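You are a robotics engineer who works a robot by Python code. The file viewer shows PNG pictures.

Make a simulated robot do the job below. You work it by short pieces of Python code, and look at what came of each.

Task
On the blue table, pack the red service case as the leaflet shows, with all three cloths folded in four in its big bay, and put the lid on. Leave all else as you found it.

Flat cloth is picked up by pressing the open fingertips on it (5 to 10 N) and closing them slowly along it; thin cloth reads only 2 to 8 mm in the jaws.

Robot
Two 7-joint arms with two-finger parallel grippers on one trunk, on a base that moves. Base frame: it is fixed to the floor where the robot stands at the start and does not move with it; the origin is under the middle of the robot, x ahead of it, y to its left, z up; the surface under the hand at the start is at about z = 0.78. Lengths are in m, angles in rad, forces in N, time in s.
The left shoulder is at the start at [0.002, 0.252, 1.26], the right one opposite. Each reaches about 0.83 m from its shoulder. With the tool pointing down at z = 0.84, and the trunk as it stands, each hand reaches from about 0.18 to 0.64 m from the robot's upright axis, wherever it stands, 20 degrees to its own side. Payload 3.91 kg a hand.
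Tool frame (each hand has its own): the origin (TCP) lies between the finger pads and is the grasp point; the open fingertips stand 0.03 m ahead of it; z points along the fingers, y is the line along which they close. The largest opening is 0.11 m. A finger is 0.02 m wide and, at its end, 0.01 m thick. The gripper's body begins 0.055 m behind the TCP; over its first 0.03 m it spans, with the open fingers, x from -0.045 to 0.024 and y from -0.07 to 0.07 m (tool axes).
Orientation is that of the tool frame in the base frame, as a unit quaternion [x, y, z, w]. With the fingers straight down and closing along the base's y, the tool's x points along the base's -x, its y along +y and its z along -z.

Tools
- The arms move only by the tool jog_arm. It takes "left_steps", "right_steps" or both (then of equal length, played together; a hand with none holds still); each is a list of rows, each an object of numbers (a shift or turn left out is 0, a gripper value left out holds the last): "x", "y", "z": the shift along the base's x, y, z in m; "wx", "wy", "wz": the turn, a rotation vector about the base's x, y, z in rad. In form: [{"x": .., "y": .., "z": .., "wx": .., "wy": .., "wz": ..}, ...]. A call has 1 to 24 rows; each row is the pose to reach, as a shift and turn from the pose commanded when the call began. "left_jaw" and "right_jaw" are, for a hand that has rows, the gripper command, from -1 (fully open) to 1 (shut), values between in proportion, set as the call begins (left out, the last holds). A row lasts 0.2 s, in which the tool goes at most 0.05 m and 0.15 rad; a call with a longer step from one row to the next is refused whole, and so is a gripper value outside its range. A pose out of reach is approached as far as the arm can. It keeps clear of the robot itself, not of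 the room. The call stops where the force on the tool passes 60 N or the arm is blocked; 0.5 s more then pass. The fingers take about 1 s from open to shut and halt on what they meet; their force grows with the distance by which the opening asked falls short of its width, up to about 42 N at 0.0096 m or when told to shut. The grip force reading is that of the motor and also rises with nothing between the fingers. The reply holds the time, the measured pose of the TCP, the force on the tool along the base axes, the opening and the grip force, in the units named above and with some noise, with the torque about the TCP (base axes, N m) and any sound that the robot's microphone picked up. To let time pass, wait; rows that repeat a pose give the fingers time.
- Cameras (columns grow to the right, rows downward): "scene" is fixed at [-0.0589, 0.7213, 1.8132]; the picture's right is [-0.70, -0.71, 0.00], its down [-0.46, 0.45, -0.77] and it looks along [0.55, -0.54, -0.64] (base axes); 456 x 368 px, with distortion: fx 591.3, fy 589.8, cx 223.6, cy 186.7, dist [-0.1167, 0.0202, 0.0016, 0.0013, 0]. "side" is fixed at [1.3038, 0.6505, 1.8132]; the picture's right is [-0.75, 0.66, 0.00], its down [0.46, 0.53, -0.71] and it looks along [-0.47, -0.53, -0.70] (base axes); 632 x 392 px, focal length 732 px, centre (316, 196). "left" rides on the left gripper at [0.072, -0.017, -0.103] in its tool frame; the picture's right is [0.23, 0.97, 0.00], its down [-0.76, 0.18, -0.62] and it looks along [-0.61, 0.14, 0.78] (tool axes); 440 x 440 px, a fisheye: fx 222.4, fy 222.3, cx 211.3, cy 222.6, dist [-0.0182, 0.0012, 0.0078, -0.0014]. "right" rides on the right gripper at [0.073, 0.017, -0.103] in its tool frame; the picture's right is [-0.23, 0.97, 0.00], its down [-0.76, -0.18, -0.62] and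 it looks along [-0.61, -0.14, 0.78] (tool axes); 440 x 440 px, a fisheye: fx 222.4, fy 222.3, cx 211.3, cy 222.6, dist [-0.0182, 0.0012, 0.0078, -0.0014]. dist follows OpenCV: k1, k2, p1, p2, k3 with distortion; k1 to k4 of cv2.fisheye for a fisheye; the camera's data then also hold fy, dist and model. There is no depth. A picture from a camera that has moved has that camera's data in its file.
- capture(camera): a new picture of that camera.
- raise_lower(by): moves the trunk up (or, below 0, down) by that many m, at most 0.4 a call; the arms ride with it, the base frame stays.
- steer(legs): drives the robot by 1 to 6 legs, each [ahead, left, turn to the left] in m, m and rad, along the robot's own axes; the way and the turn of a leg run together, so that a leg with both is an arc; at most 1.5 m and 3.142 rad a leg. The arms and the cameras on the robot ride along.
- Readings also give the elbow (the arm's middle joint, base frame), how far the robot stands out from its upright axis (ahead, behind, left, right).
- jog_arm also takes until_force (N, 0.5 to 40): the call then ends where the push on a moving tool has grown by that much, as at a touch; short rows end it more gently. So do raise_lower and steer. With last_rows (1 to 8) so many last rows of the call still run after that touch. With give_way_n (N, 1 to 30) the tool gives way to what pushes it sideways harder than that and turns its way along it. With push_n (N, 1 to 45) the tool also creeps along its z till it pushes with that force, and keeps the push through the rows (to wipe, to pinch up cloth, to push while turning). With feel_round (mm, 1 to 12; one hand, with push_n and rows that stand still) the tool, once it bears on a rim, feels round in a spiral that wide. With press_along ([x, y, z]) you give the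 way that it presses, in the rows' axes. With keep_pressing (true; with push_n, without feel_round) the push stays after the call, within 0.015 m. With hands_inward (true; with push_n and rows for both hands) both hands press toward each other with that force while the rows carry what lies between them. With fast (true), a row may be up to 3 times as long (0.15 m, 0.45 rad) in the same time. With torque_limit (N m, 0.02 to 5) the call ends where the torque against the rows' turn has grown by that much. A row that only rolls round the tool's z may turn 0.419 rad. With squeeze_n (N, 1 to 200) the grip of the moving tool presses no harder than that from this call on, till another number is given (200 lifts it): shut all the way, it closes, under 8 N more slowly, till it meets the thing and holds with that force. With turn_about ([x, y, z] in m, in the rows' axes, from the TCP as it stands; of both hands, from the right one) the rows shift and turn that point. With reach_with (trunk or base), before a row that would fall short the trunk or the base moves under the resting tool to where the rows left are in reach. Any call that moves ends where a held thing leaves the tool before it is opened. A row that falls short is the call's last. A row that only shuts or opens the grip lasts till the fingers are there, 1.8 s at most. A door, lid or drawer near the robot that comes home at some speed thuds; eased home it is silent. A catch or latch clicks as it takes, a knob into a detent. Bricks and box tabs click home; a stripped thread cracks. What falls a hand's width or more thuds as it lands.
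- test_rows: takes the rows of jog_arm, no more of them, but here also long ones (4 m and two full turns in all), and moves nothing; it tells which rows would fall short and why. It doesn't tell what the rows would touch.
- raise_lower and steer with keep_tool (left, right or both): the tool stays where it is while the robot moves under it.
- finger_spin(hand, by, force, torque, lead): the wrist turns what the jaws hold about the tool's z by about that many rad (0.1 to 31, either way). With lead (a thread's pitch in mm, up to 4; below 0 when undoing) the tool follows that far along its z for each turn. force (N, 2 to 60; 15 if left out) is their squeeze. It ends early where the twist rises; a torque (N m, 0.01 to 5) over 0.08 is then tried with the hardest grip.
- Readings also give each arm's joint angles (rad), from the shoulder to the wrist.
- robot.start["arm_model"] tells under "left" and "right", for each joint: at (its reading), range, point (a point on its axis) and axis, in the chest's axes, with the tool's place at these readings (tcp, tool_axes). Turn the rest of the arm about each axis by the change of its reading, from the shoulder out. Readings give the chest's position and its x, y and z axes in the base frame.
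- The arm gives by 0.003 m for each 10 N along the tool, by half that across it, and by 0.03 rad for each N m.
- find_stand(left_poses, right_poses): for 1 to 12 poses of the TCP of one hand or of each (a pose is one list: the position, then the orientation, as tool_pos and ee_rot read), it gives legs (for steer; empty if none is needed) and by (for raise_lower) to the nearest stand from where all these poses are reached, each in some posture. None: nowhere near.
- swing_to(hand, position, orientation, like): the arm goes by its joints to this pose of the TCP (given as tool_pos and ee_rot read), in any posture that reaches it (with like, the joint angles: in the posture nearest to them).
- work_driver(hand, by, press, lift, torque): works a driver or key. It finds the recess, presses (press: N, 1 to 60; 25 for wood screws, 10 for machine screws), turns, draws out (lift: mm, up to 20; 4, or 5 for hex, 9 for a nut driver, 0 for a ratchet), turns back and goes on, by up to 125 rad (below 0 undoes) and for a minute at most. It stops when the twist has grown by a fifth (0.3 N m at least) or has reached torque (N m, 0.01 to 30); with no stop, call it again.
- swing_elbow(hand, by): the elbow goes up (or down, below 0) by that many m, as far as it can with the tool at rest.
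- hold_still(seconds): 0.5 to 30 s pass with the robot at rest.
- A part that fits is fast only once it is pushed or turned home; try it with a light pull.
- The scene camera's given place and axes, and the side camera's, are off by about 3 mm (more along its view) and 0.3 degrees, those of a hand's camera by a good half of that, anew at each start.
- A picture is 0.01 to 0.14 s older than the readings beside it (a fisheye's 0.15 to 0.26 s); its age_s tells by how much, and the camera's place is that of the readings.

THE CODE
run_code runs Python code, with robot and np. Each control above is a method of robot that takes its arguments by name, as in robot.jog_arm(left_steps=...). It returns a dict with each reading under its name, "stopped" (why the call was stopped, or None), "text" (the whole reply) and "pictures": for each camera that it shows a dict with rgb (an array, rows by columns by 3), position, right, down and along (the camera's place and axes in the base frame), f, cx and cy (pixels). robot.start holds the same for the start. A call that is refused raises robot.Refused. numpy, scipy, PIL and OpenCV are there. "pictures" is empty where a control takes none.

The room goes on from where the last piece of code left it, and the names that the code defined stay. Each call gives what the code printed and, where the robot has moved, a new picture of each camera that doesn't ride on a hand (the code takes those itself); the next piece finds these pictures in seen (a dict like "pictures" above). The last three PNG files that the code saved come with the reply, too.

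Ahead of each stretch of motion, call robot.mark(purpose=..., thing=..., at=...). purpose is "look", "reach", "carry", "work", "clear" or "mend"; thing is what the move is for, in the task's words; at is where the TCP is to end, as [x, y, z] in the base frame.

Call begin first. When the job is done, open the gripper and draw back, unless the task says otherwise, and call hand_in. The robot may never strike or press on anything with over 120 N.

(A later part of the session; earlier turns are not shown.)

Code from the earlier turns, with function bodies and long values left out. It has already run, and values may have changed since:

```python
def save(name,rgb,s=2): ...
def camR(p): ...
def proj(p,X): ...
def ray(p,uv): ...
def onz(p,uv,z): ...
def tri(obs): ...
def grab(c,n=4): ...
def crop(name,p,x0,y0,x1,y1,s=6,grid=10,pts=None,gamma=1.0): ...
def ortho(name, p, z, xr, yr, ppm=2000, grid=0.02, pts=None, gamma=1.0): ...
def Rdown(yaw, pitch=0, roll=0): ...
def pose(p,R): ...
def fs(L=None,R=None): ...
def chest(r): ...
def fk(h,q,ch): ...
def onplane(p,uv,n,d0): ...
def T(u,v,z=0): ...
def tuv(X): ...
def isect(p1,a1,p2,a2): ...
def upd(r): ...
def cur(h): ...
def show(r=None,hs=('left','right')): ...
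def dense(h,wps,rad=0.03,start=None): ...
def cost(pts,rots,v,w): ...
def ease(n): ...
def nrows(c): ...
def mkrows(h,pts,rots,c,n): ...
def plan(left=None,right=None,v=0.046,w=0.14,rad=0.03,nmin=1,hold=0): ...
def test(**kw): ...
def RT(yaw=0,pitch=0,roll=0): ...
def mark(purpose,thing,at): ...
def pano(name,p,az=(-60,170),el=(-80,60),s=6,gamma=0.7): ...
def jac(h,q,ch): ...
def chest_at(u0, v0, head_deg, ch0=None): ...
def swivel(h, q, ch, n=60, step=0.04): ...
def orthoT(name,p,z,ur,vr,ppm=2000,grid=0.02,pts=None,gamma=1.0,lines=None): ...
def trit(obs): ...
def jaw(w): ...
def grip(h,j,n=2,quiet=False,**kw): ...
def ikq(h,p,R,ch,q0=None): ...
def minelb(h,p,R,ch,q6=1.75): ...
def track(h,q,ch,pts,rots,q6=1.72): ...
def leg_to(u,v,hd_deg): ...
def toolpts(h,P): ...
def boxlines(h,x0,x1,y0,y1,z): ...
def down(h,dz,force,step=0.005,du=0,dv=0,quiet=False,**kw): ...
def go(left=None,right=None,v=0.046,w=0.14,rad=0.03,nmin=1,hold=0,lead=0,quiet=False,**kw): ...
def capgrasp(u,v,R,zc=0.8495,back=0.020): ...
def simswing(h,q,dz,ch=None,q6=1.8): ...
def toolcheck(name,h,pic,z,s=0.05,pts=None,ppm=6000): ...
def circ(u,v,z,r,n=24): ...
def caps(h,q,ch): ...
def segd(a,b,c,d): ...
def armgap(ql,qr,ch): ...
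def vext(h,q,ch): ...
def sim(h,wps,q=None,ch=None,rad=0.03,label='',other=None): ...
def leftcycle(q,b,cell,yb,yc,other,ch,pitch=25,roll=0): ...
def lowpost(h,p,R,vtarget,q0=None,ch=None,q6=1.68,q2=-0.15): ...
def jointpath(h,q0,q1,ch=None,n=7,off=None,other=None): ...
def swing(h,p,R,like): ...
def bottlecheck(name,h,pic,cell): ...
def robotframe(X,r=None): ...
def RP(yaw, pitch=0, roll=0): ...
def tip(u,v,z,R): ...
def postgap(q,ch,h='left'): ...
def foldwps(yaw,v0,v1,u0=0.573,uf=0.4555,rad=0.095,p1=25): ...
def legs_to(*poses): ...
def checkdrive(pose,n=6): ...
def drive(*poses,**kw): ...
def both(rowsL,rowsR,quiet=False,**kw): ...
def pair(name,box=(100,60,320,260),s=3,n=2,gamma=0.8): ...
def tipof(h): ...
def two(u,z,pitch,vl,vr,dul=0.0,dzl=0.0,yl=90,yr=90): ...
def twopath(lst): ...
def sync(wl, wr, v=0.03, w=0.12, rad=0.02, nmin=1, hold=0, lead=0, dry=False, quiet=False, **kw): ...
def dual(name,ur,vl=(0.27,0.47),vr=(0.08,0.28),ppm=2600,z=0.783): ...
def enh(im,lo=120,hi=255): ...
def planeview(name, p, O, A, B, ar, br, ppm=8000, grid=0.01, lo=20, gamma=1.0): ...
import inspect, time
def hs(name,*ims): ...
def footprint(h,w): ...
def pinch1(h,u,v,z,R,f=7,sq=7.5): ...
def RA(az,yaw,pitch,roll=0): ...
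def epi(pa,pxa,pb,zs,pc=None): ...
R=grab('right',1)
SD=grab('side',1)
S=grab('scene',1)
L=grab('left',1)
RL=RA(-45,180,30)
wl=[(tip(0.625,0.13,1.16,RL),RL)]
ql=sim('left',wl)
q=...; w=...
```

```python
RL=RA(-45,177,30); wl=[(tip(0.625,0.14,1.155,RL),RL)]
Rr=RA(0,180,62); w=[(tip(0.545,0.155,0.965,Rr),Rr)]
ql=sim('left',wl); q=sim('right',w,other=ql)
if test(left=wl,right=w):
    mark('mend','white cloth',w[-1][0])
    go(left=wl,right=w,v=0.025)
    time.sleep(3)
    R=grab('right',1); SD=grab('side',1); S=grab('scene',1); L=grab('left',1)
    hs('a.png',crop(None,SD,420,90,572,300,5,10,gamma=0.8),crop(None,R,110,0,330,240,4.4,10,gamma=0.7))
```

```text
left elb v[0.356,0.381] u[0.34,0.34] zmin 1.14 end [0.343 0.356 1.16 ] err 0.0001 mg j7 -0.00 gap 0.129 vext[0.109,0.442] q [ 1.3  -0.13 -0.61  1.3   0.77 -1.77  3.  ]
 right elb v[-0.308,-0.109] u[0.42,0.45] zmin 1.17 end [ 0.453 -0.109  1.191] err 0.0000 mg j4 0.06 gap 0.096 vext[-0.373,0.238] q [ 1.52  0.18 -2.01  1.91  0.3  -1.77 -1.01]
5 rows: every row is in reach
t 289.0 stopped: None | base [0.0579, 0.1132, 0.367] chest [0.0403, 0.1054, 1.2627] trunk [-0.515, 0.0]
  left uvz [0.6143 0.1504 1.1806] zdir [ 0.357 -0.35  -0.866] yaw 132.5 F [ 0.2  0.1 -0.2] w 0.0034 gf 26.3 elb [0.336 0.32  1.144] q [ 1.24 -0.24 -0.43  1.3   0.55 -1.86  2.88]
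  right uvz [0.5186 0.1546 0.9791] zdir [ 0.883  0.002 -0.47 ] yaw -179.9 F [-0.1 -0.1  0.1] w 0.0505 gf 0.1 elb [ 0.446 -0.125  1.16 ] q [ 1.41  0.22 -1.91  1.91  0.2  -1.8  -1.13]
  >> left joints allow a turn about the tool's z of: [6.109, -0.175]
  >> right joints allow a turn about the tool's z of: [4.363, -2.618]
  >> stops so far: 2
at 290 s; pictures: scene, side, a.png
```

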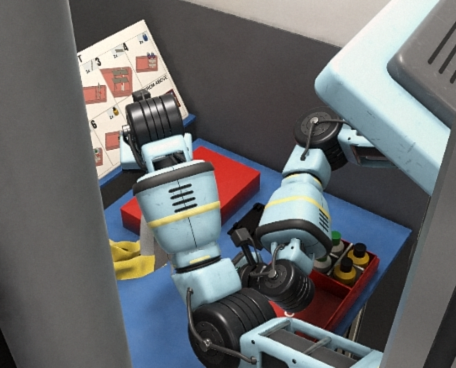

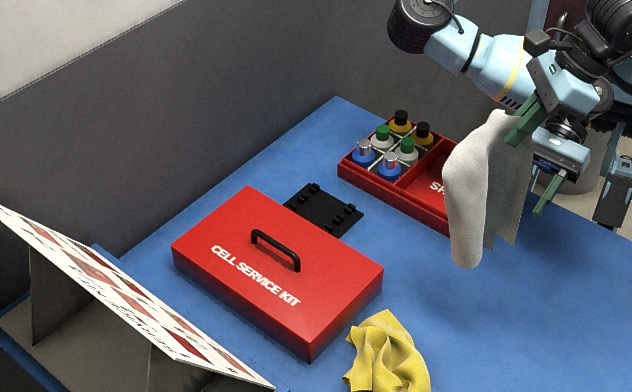

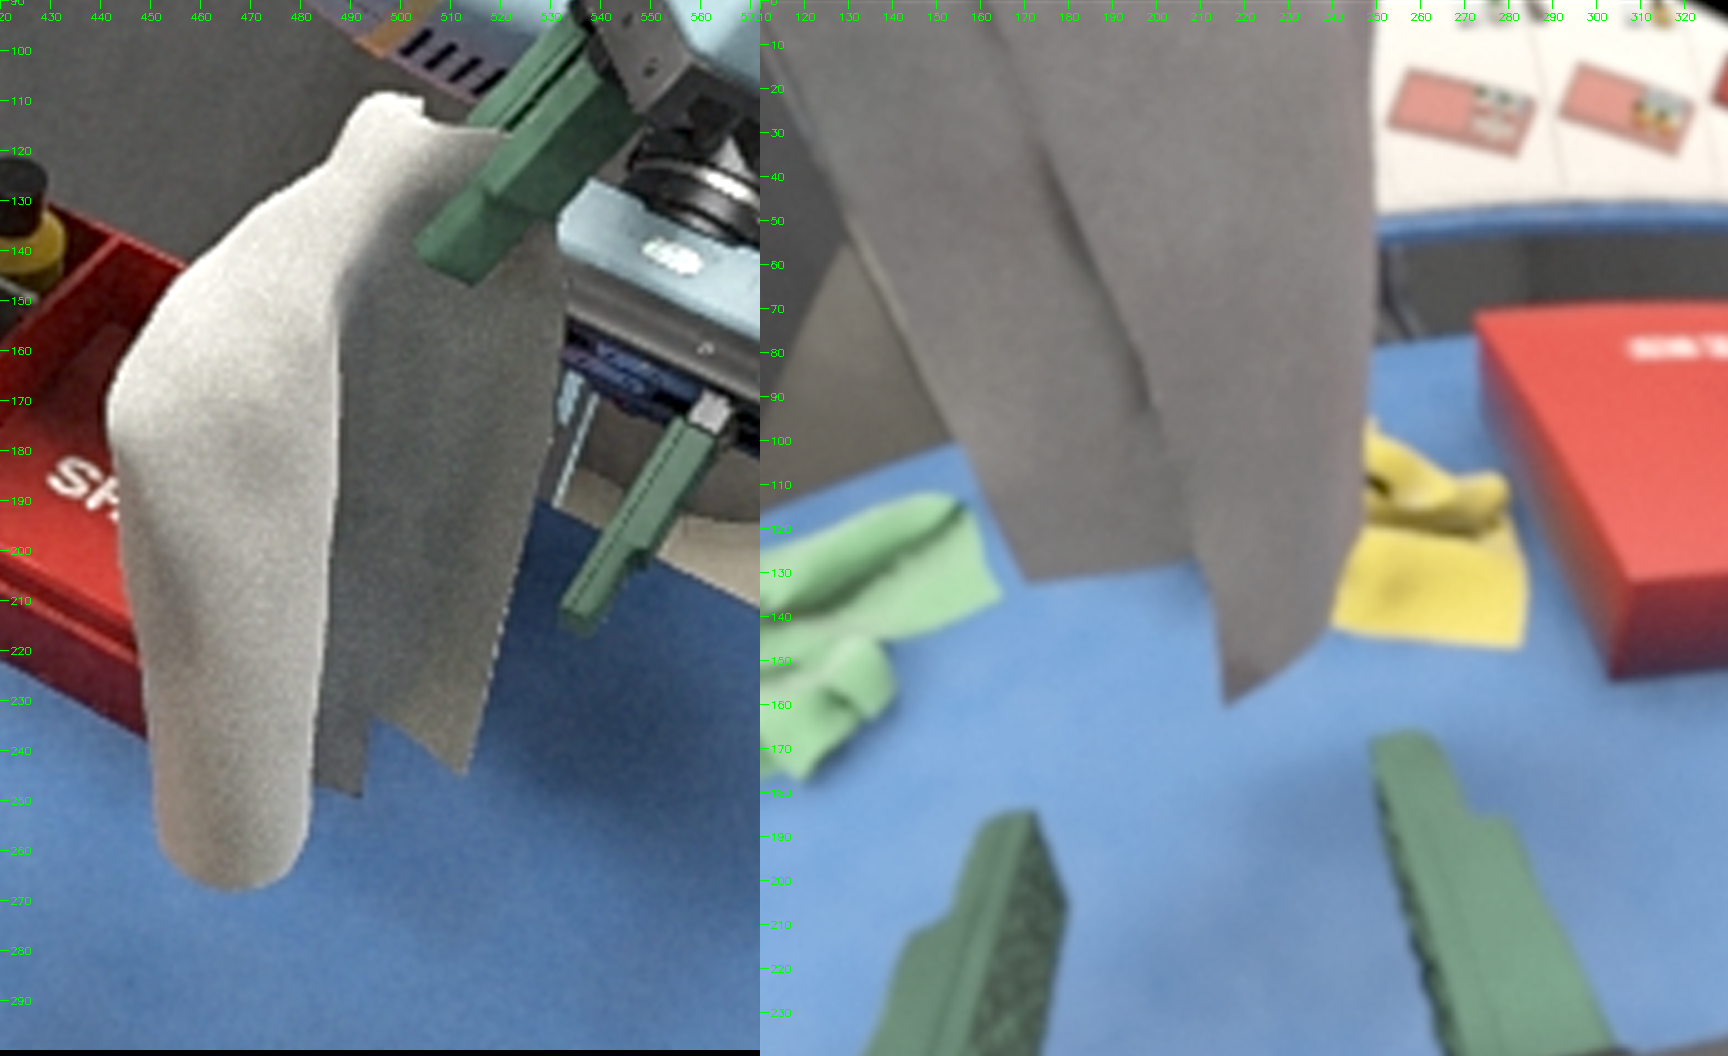

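```python
time.sleep(3)
R=grab('right',1); SD=grab('side',1)
hs('a.png',crop(None,SD,440,190,560,290,8,10,gamma=0.8),crop(None,R,140,80,280,200,6.66,10,gamma=0.7))
print('C',trit([(R,(216,161)),(SD,(492.5,250))])); print('D',trit([(R,(170,132)),(SD,(513,245))]))
print('C edge'); epi(R,(208,120),SD,(0.93,0.95,0.97,0.99)); print('C bottom'); epi(R,(238,143),SD,(0.89,0.91,0.93))
```

```text
C (array([0.6057, 0.1557, 0.9168]), [array([-2.1,  1. ]), array([-1.4, -0.6])])
D (array([0.6158, 0.189 , 0.9613]), [array([-2.3,  1.2]), array([-1.5, -0.4])])
C edge
    [0.658 0.154 0.93 ] [475. 263.] 
    [0.634 0.152 0.95 ] [483. 245.] 
    [0.61 0.15 0.97] [492. 227.] 
    [0.585 0.148 0.99 ] [501. 209.] 
C bottom
    [0.65  0.126 0.89 ] [458. 267.] 
    [0.632 0.127 0.91 ] [467. 253.] 
    [0.613 0.128 0.93 ] [475. 238.]
at 290 s; pictures: a.png
```

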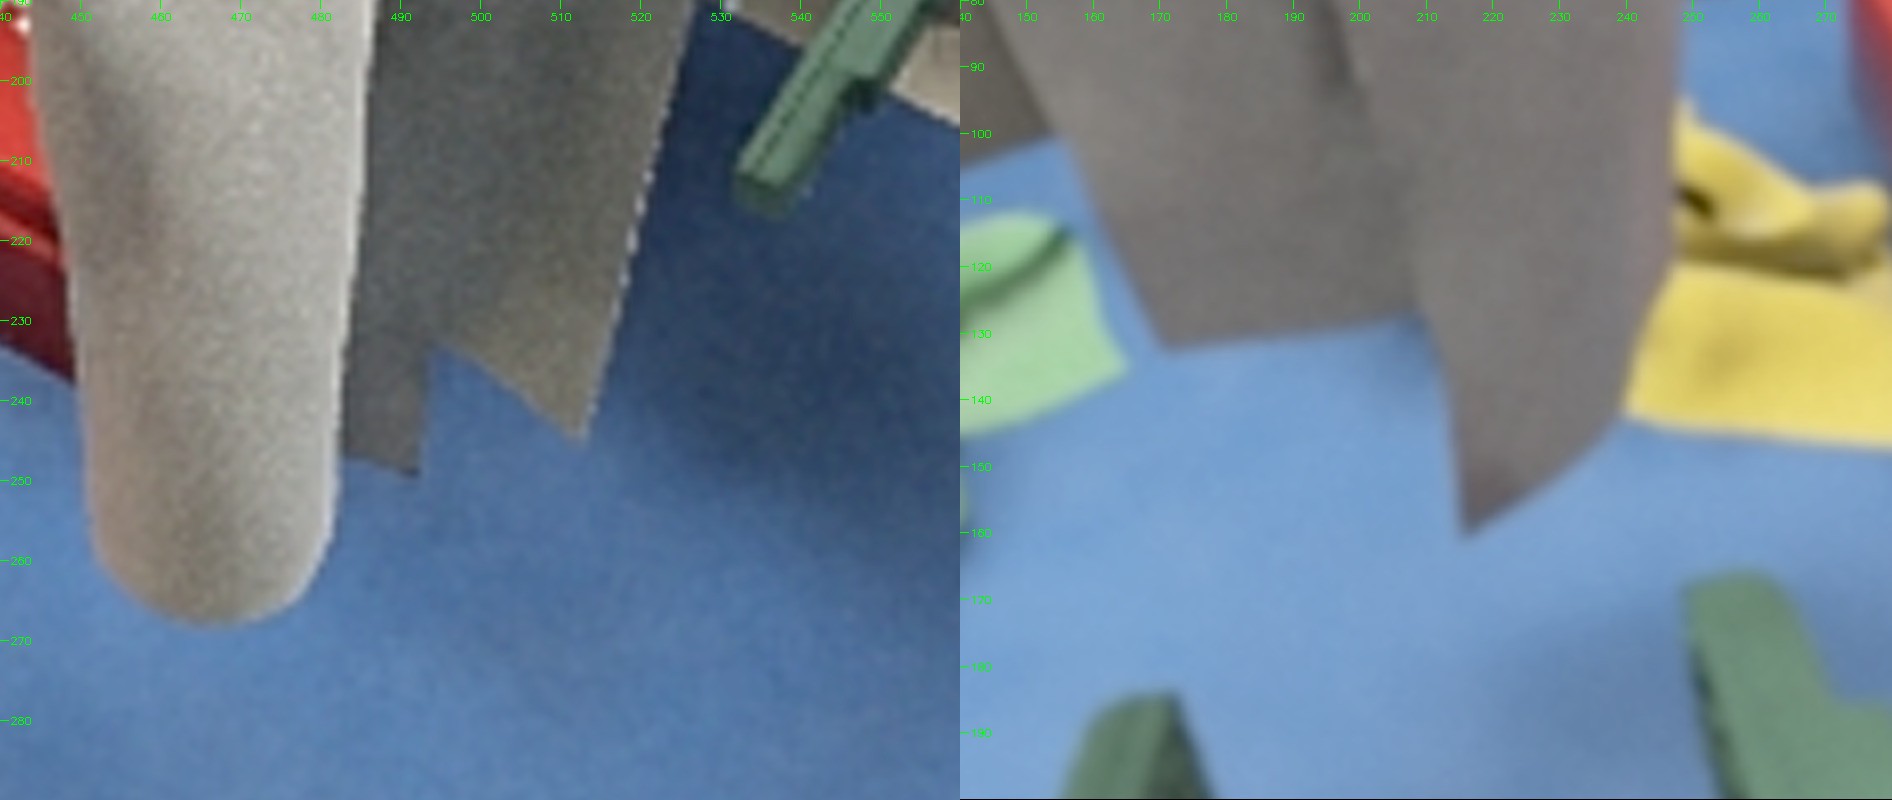

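```python
Rr=RA(-8,180,66)
w=[(tip(0.585,0.152,0.943,Rr),Rr),(tip(0.632,0.144,0.924,Rr),Rr)]
q=sim('right',w)
mark('mend','white cloth',w[-1][0])
if test(right=w):
    go(right=w,v=0.022)
    R=grab('right',1); a=crop(None,R,130,80,300,250,5,10,gamma=0.7)
    grip('right',1.0,n=2,squeeze_n=15)
    R=grab('right',1); SD=grab('side',1)
    hs('a.png',a,crop(None,R,130,80,300,250,5,10,gamma=0.7)); crop('b.png',SD,440,170,560,290,7,10,gamma=0.8)
```

```text
right elb v[-0.117,-0.093] u[0.44,0.45] zmin 1.17 end [ 0.445 -0.095  1.167] err 0.0001 mg j6 0.22 gap 0.057 vext[-0.210,0.246] q [ 1.45  0.13 -2.04  1.53  0.26 -1.61 -1.  ]
3 rows: every row is in reach
t 292.0 stopped: None | base [0.0579, 0.1132, 0.367] chest [0.0402, 0.1054, 1.2628] trunk [-0.515, 0.0]
  right uvz [0.6046 0.1485 0.9367] zdir [ 0.903 -0.127 -0.411] yaw 172.1 F [-0.5 -0.2  0. ] w 0.0505 gf 0.0 elb [ 0.439 -0.108  1.145] q [ 1.37  0.17 -1.93  1.53  0.16 -1.62 -1.1 ]
  >> right joints allow a turn about the tool's z of: [5.061, -2.443]
  >> stops so far: 2
t 295.3 stopped: None | base [0.0579, 0.1132, 0.367] chest [0.0403, 0.1053, 1.2628] trunk [-0.515, 0.0]
  right uvz [0.6049 0.148  0.9363] zdir [ 0.903 -0.124 -0.412] yaw 172.3 F [-0.4 -0.2  0. ] w 0.0019 gf 16.1 elb [ 0.439 -0.108  1.145] q [ 1.37  0.17 -1.93  1.53  0.16 -1.62 -1.1 ]
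  >> right joints allow a turn about the tool's z of: [5.061, -2.443]
  >> stops so far: 2
at 295 s; pictures: scene, side, a.png, b.png
```

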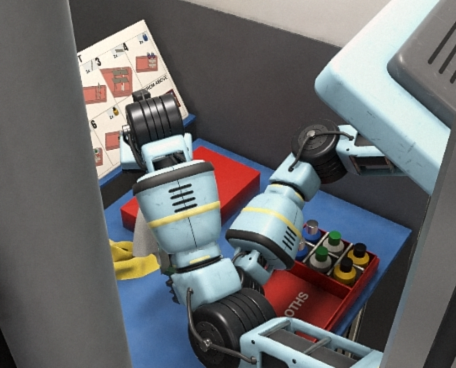

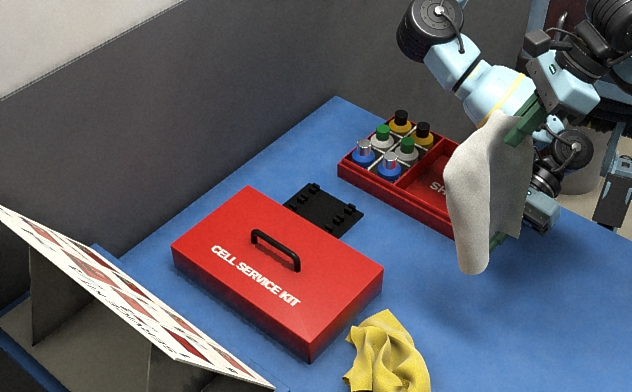

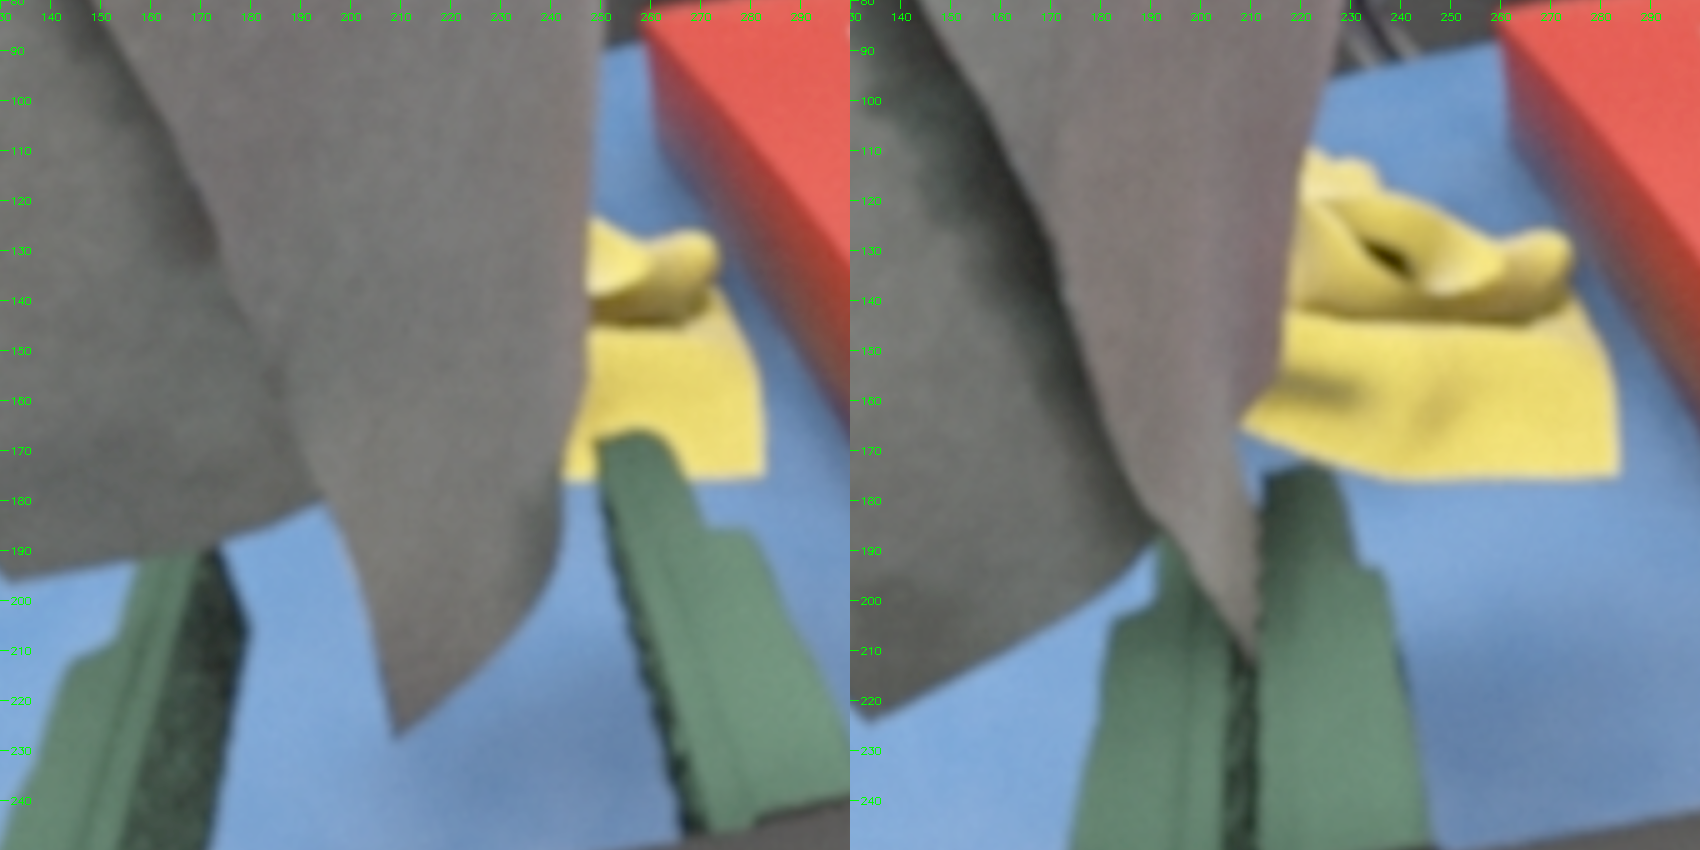

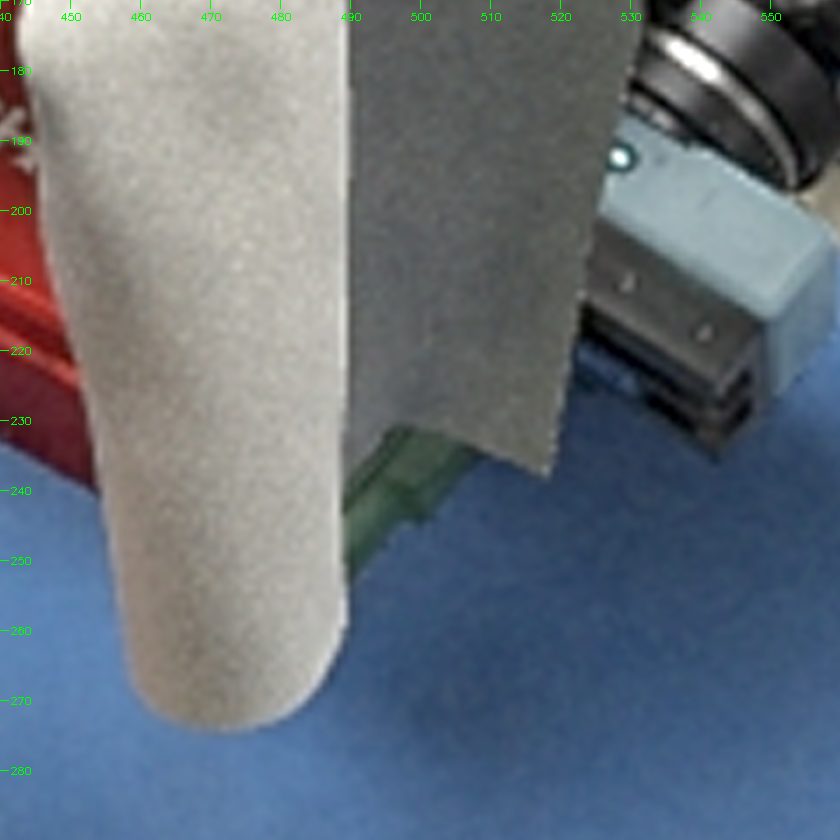

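```python
wr=[(tip(0.63,0.10,1.03,RA(0,215,58)),RA(0,215,58)),(tip(0.62,0.09,1.17,RA(0,258,50)),RA(0,258,50))]
wl=[(tip(0.625,0.245,1.17,RA(-45,177,38)),RA(-45,177,38)),(tip(0.62,0.285,1.17,RA(-45,177,48)),RA(-45,177,48))]
ql=sim('left',wl); q=sim('right',wr,other=ql)
sync(wl,wr,dry=True)
wl2=[(tip(0.585,0.325,1.19,RA(-45,177,55)),RA(-45,177,55)),(tip(0.55,0.30,1.0,RA(-55,180,65)),RA(-55,180,65))]
wr2=[(tip(0.61,0.14,1.19,RA(0,262,48)),RA(0,262,48))]
ql2=sim('left',wl2,q=ql,other=q); q2=sim('right',wr2,q=q,other=ql2)
```

```text
left elb v[0.333,0.457] u[0.29,0.34] zmin 1.10 end [0.295 0.457 1.098] err 0.0001 mg j7 0.00 gap 0.078 vext[0.109,0.522] q [ 1.09  0.18 -0.34  1.61  0.94 -1.65  2.81]
 right elb v[-0.206,-0.108] u[0.43,0.46] zmin 1.15 end [ 0.427 -0.206  1.395] err 0.0000 mg j7 0.32 gap 0.091 vext[-0.271,0.241] q [ 2.17  0.46 -1.97  1.98  1.03 -1.38 -2.68]
14 rows every row is in reach
 left elb v[0.451,0.481] u[0.15,0.29] zmin 0.97 end [0.153 0.451 0.97 ] err 0.0000 mg j7 0.19 gap 0.092 vext[0.255,0.546] q [ 0.5   0.24 -0.14  1.74  1.19 -1.33  2.3 ]
 right elb v[-0.206,-0.160] u[0.43,0.43] zmin 1.40 end [ 0.427 -0.16   1.408] err 0.0000 mg j7 0.22 gap 0.177 vext[-0.271,0.242] q [ 2.19  0.32 -1.91  1.85  1.15 -1.41 -2.78]
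at 296 s; pictures: scene, side
```

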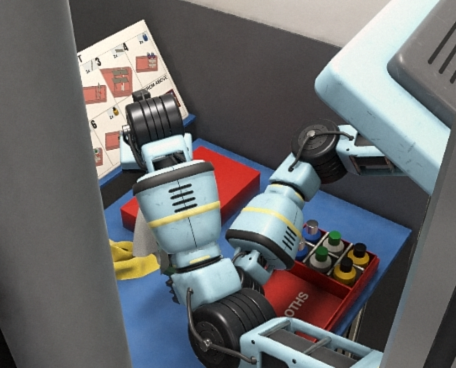

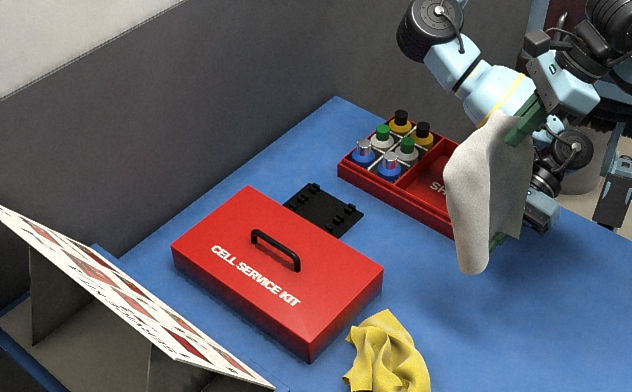

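```python
wl=[(tip(0.625,0.24,1.17,RA(-38,168,36)),RA(-38,168,36)),(tip(0.62,0.28,1.17,RA(-30,160,44)),RA(-30,160,44))]
wr=[(tip(0.63,0.10,1.03,RA(0,215,58)),RA(0,215,58)),(tip(0.62,0.085,1.17,RA(0,255,50)),RA(0,255,50))]
ql=sim('left',wl); q=sim('right',wr,other=ql)
mark('mend','white cloth',wr[-1][0])
r=sync(wl,wr,v=0.028)
time.sleep(3)
R=grab('right',1); SD=grab('side',1); S=grab('scene',1); L=grab('left',1)
crop('a.png',SD,450,80,632,300,5,10,gamma=0.8)
hs('b.png',crop(None,L,100,40,420,340,3,20,gamma=0.8),crop(None,R,40,0,360,300,3,20,gamma=0.8))
```

```text
left elb v[0.333,0.462] u[0.30,0.34] zmin 1.11 end [0.299 0.462 1.109] err 0.0001 mg j7 0.00 gap 0.078 vext[0.109,0.527] q [ 1.13  0.21 -0.49  1.7   0.79 -1.66  2.85]
 right elb v[-0.212,-0.108] u[0.43,0.46] zmin 1.15 end [ 0.427 -0.212  1.392] err 0.0000 mg j7 0.36 gap 0.073 vext[-0.277,0.241] q [ 2.17  0.47 -1.96  1.99  1.02 -1.39 -2.64]
14 rows every row is in reach
t 299.6 stopped: None | base [0.0579, 0.1132, 0.367] chest [0.04, 0.105, 1.263] trunk [-0.515, 0.0]
  left uvz [0.6021 0.2902 1.1917] zdir [ 0.597 -0.346 -0.724] yaw 135.4 F [-0.  -1.4 -0.1] w 0.0034 gf 26.0 elb [0.303 0.41  1.089] q [ 1.06  0.04 -0.3   1.69  0.61 -1.8   2.7 ]
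  right uvz [0.5972 0.0847 1.1897] zdir [ 0.768  0.003 -0.64 ] yaw -113.5 F [-0.1  1.4 -0.4] w 0.0019 gf 16.2 elb [ 0.428 -0.213  1.391] q [ 2.16  0.48 -1.96  1.99  1.01 -1.39 -2.63]
  >> left joints allow a turn about the tool's z of: [6.109, -0.524]
  >> right joints allow a turn about the tool's z of: [6.283, -0.698]
  >> stops so far: 2
at 300 s; pictures: scene, side, a.png, b.png
```

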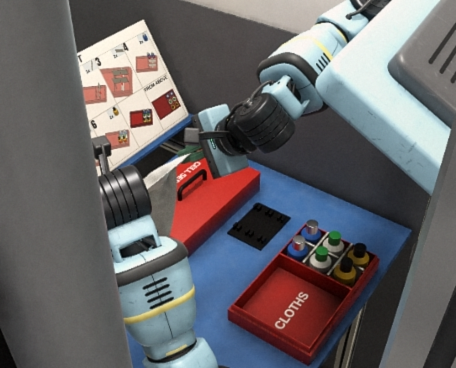

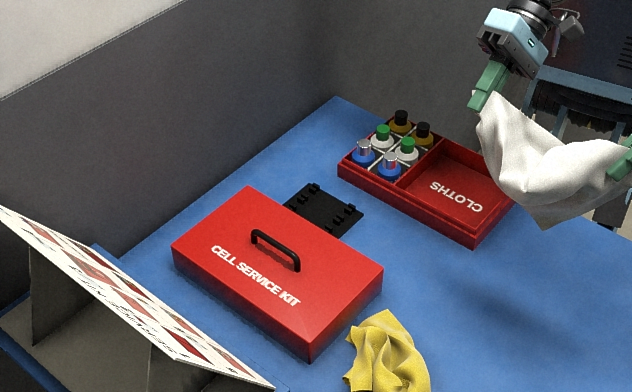

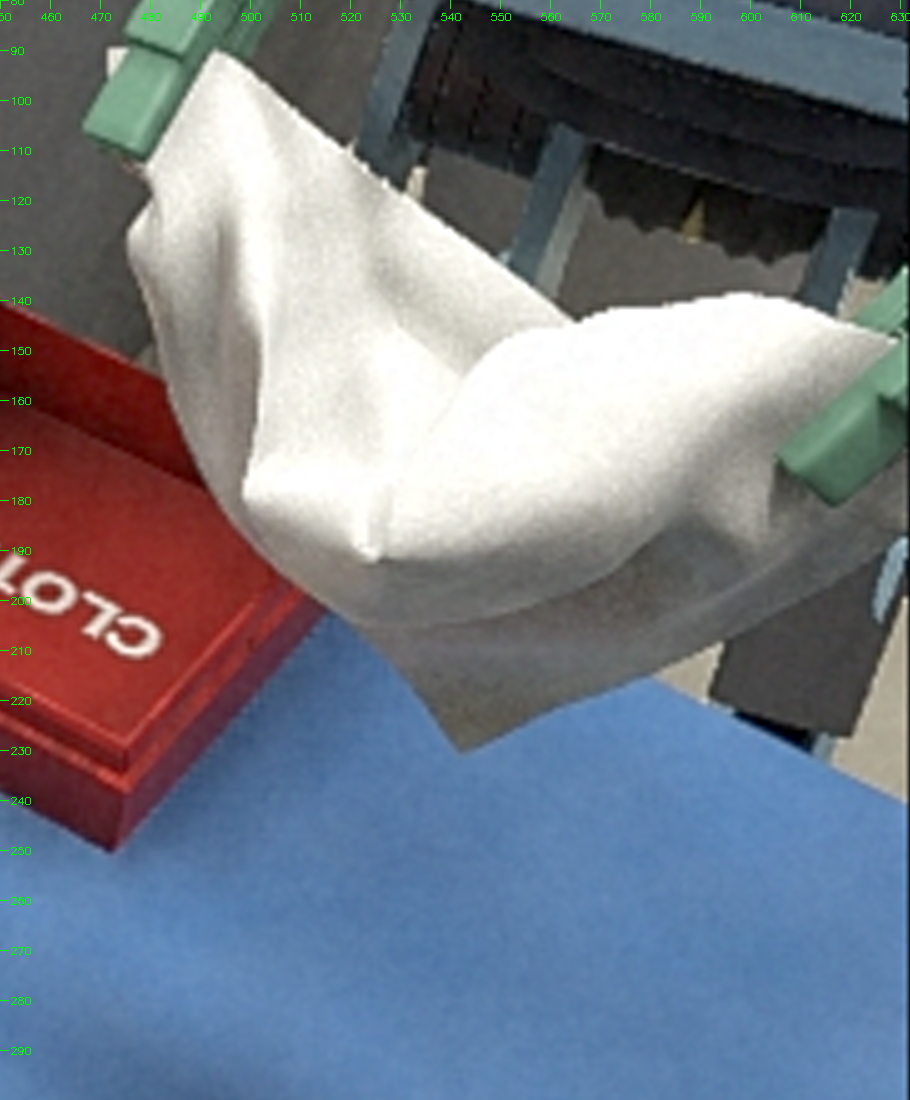

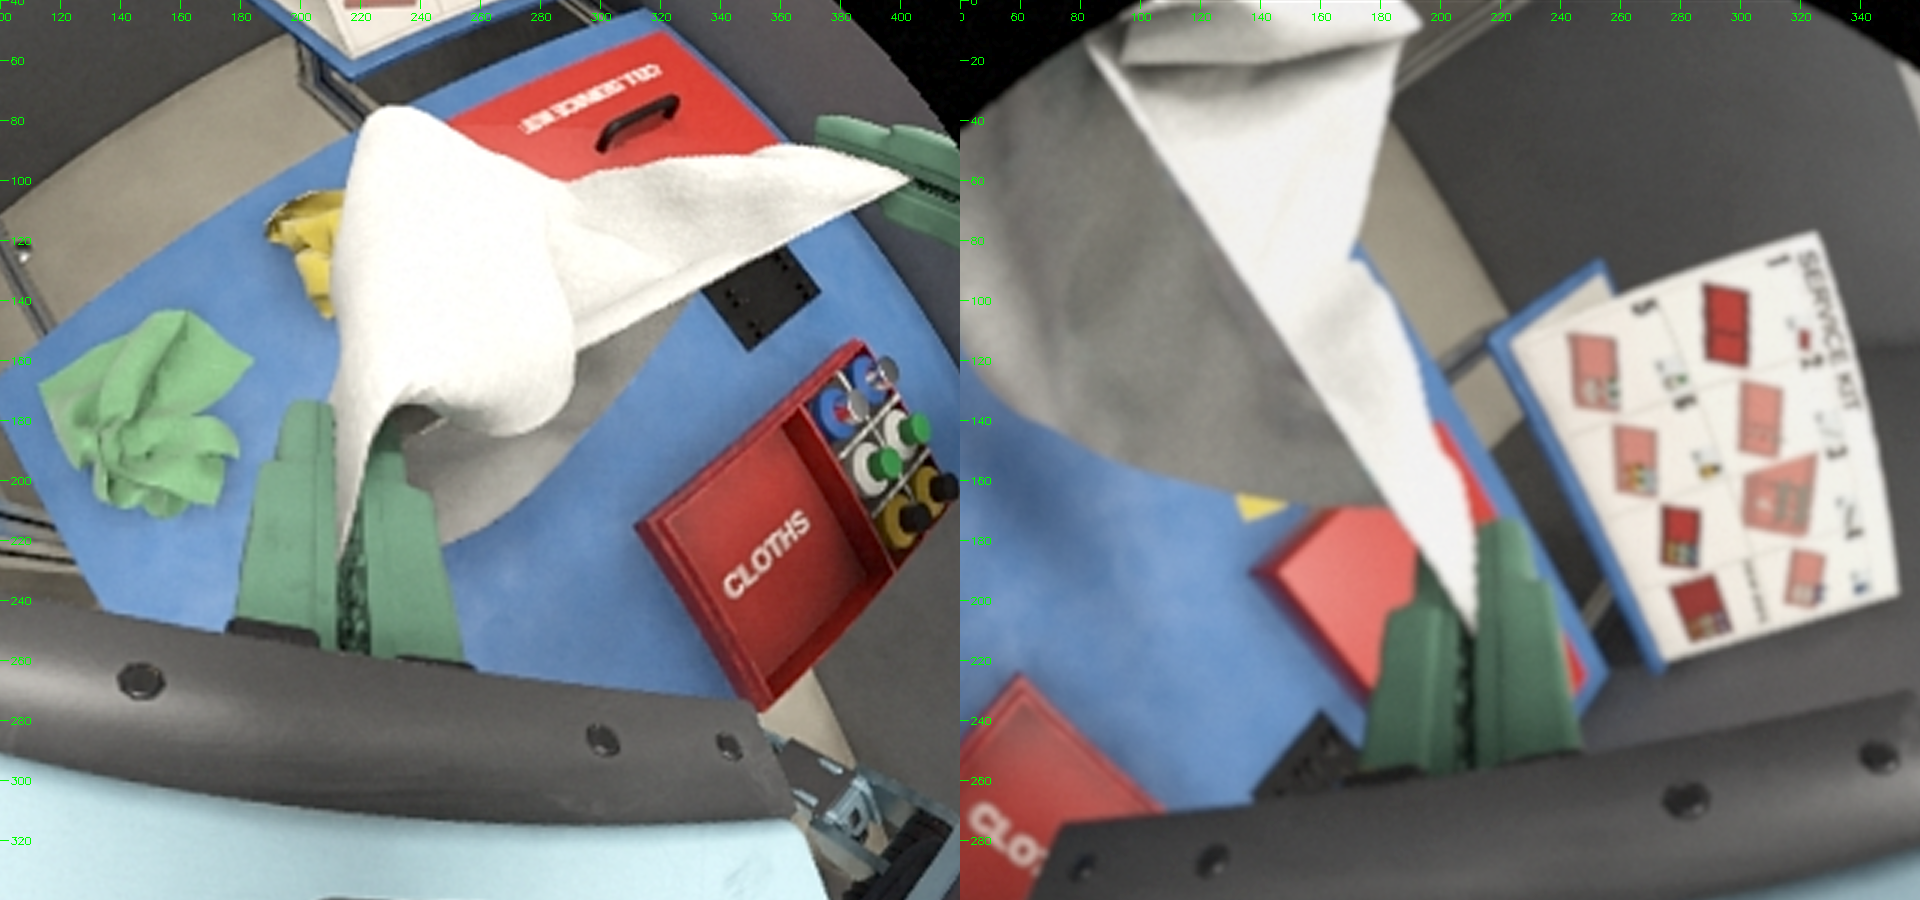

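```python
wl2=[(tip(0.595,0.305,1.19,RA(-30,160,46)),RA(-30,160,46)),(tip(0.55,0.31,1.10,RA(-35,170,55)),RA(-35,170,55)),(tip(0.53,0.28,0.99,RA(-42,178,62)),RA(-42,178,62))]
wr2=[(tip(0.61,0.125,1.195,RA(0,262,45)),RA(0,262,45))]
ql2=sim('left',wl2); q2=sim('right',wr2,other=ql2)
if test(left=wl2,right=wr2):
    mark('mend','white cloth',wl2[-1][0])
    go(left=wl2,right=wr2,v=0.028,lead=1,left_jaw=jaw(0.055))
    time.sleep(3)
    R=grab('right',1); SD=grab('side',1); S=grab('scene',1); L=grab('left',1)
    hs('a.png',crop(None,SD,430,90,582,320,4.5,10,gamma=0.8),crop(None,S,100,140,270,348,5,10,gamma=0.8))
    hs('b.png',crop(None,L,60,0,380,300,3,20,gamma=0.7),crop(None,R,20,0,340,300,3,20,gamma=0.7))
```

```text
left elb v[0.422,0.460] u[0.11,0.30] zmin 0.95 end [0.114 0.426 0.948] err 0.0000 mg j7 0.20 gap 0.078 vext[0.249,0.525] q [ 0.35  0.19 -0.19  1.97  0.87 -1.23  2.55]
 right elb v[-0.213,-0.177] u[0.43,0.43] zmin 1.39 end [ 0.425 -0.177  1.409] err 0.0000 mg j7 0.16 gap 0.177 vext[-0.278,0.227] q [ 2.2   0.37 -1.89  1.85  1.2  -1.4  -2.84]
7 rows: every row is in reach
t 303.5 stopped: None | base [0.0579, 0.1132, 0.367] chest [0.0403, 0.1052, 1.2628] trunk [-0.515, 0.0]
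  left uvz [0.5099 0.2981 1.0044] zdir [ 0.659 -0.591 -0.466] yaw 137.2 F [0.4 0.  0.1] w 0.0549 gf 0.1 elb [0.118 0.382 0.941] q [ 0.33  0.05 -0.08  1.98  0.81 -1.35  2.44]
  right uvz [0.5886 0.1252 1.2168] zdir [ 0.708 -0.004 -0.706] yaw -101.0 F [-0.4 -0.1 -0.3] w 0.0019 gf 16.7 elb [ 0.426 -0.176  1.409] q [ 2.2   0.36 -1.89  1.85  1.2  -1.41 -2.84]
  >> left joints allow a turn about the tool's z of: [6.283, -0.524]
  >> right joints allow a turn about the tool's z of: [6.283, -0.175]
  >> stops so far: 2
at 307 s; pictures: scene, side, a.png, b.png
```

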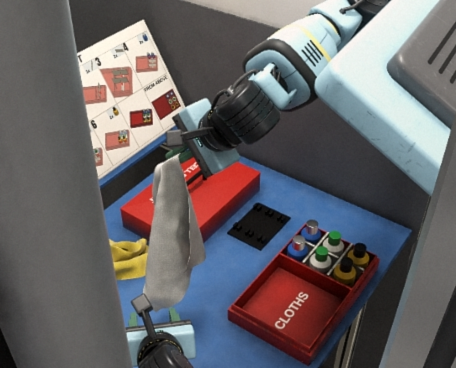

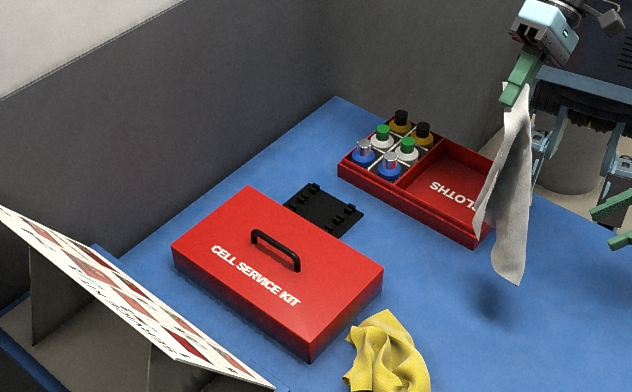

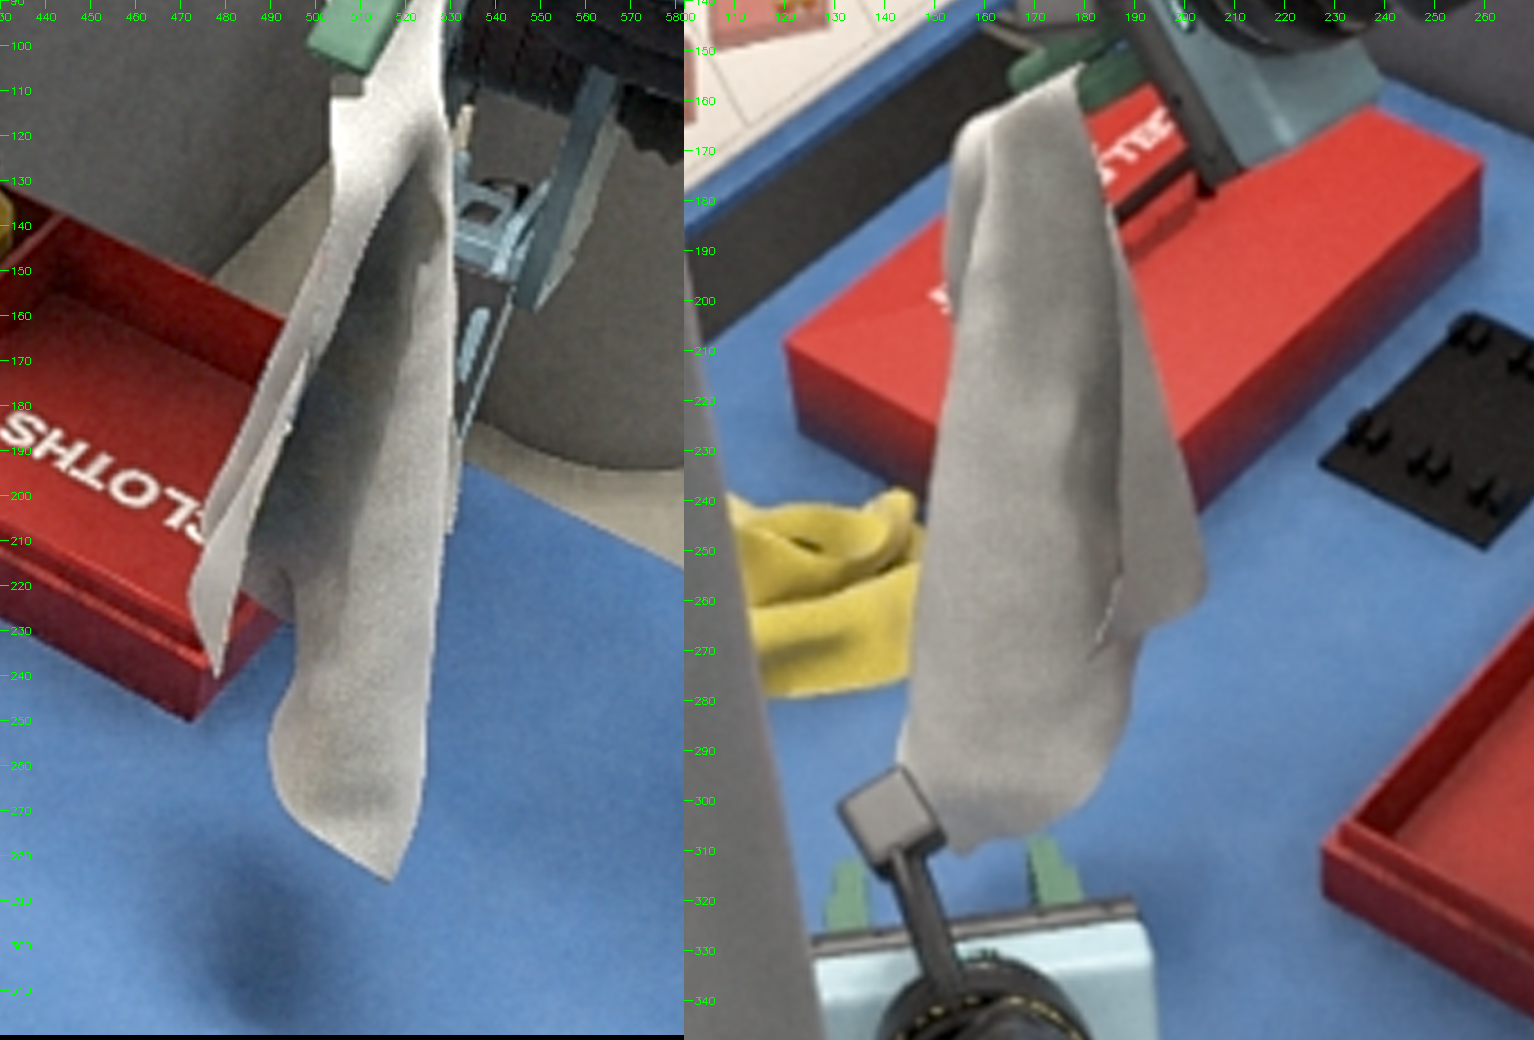

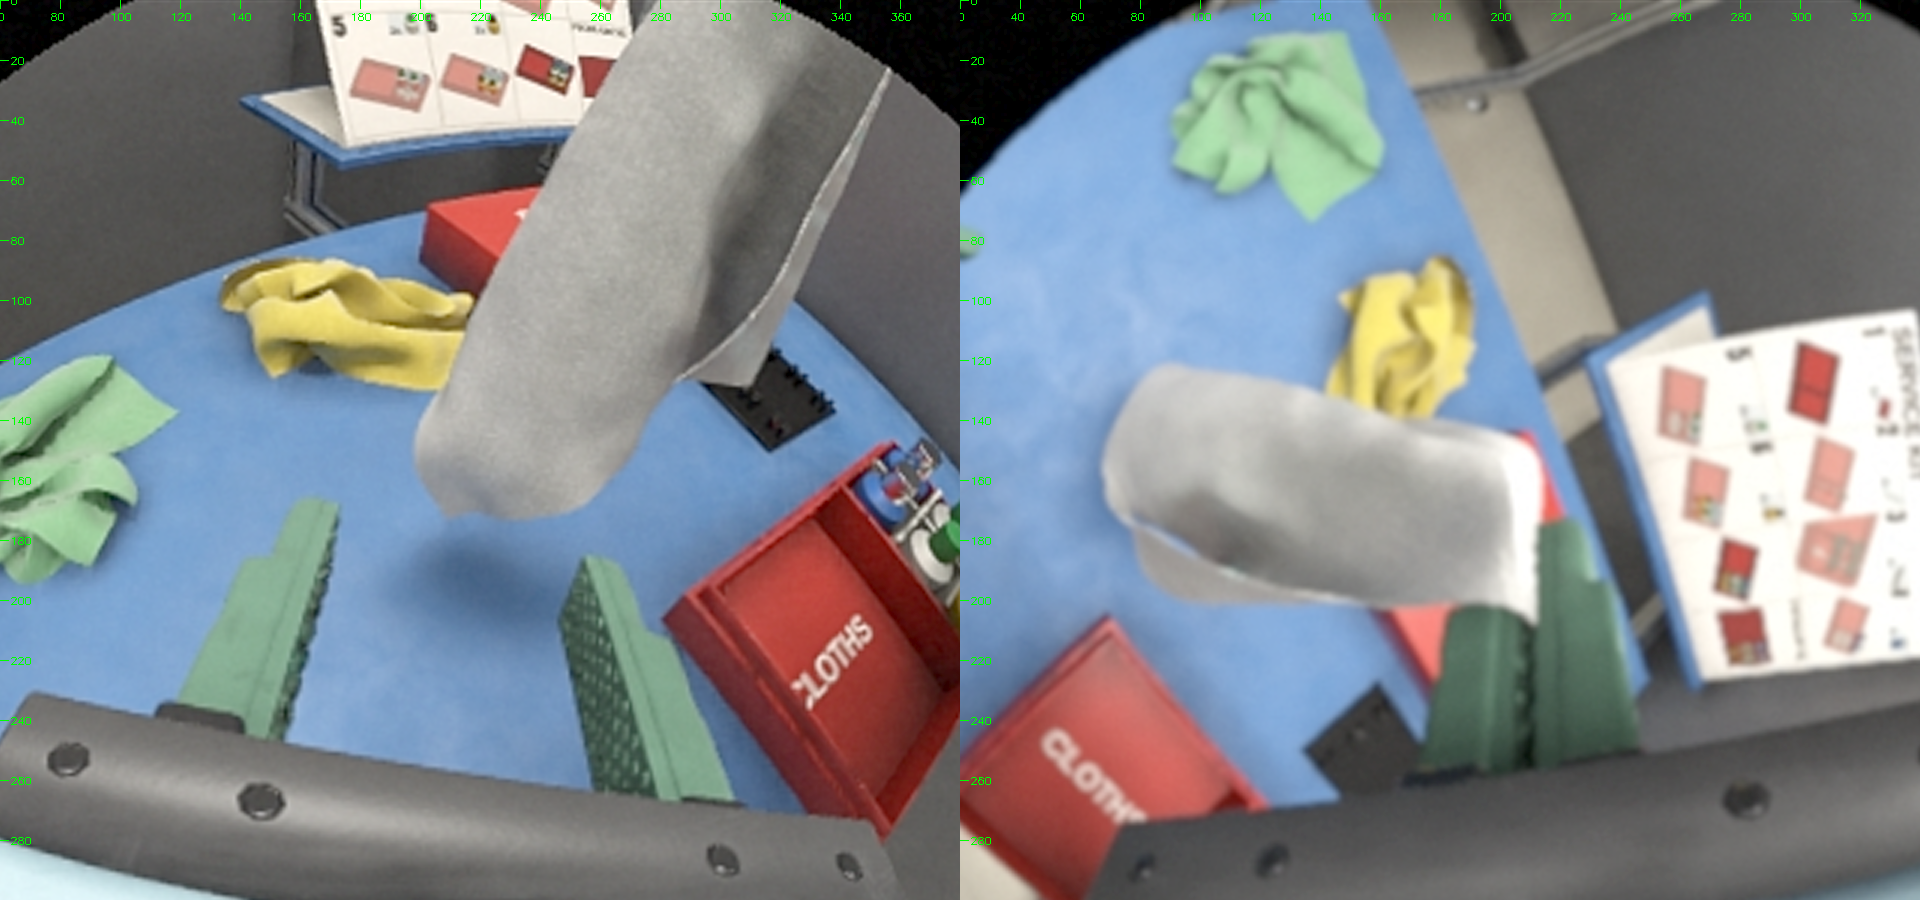

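```python
time.sleep(3)
R=grab('right',1); SD=grab('side',1); S=grab('scene',1); L=grab('left',1)
hs('a.png',crop(None,SD,450,140,560,300,6,10,gamma=0.8),crop(None,S,130,200,230,330,7.4,10,gamma=0.8))
hs('b.png',crop(None,L,180,10,380,190,5,10,gamma=0.7),crop(None,R,50,100,230,230,5,10,gamma=0.7))
print(tipof('right'))
print('low',trit([(SD,(517,286)),(L,(209,172)),(S,(155,311))]))
print('A',trit([(L,(290,126)),(S,(183,271))]))
print('D'); epi(SD,(478,240),L,(0.92,0.94,0.96,0.98),S)
```

```text
[0.6099 0.1251 1.1956]
low (array([0.6044, 0.208 , 0.8709]), [array([-2.2, -3.1]), array([-2.6, -2.5]), array([0. , 3.2])])
A (array([0.5518, 0.1704, 0.9943]), [array([-1.7, -4.7]), array([1.7, 2.1])])
D
    [0.604 0.13  0.92 ] [257. 128.] [179. 274.]
    [0.622 0.137 0.94 ] [249. 111.] [169. 266.]
    [0.639 0.144 0.96 ] [241.  94.] [160. 257.]
    [0.657 0.15  0.98 ] [232.  76.] [150. 248.]
at 310 s; pictures: a.png, b.png
```

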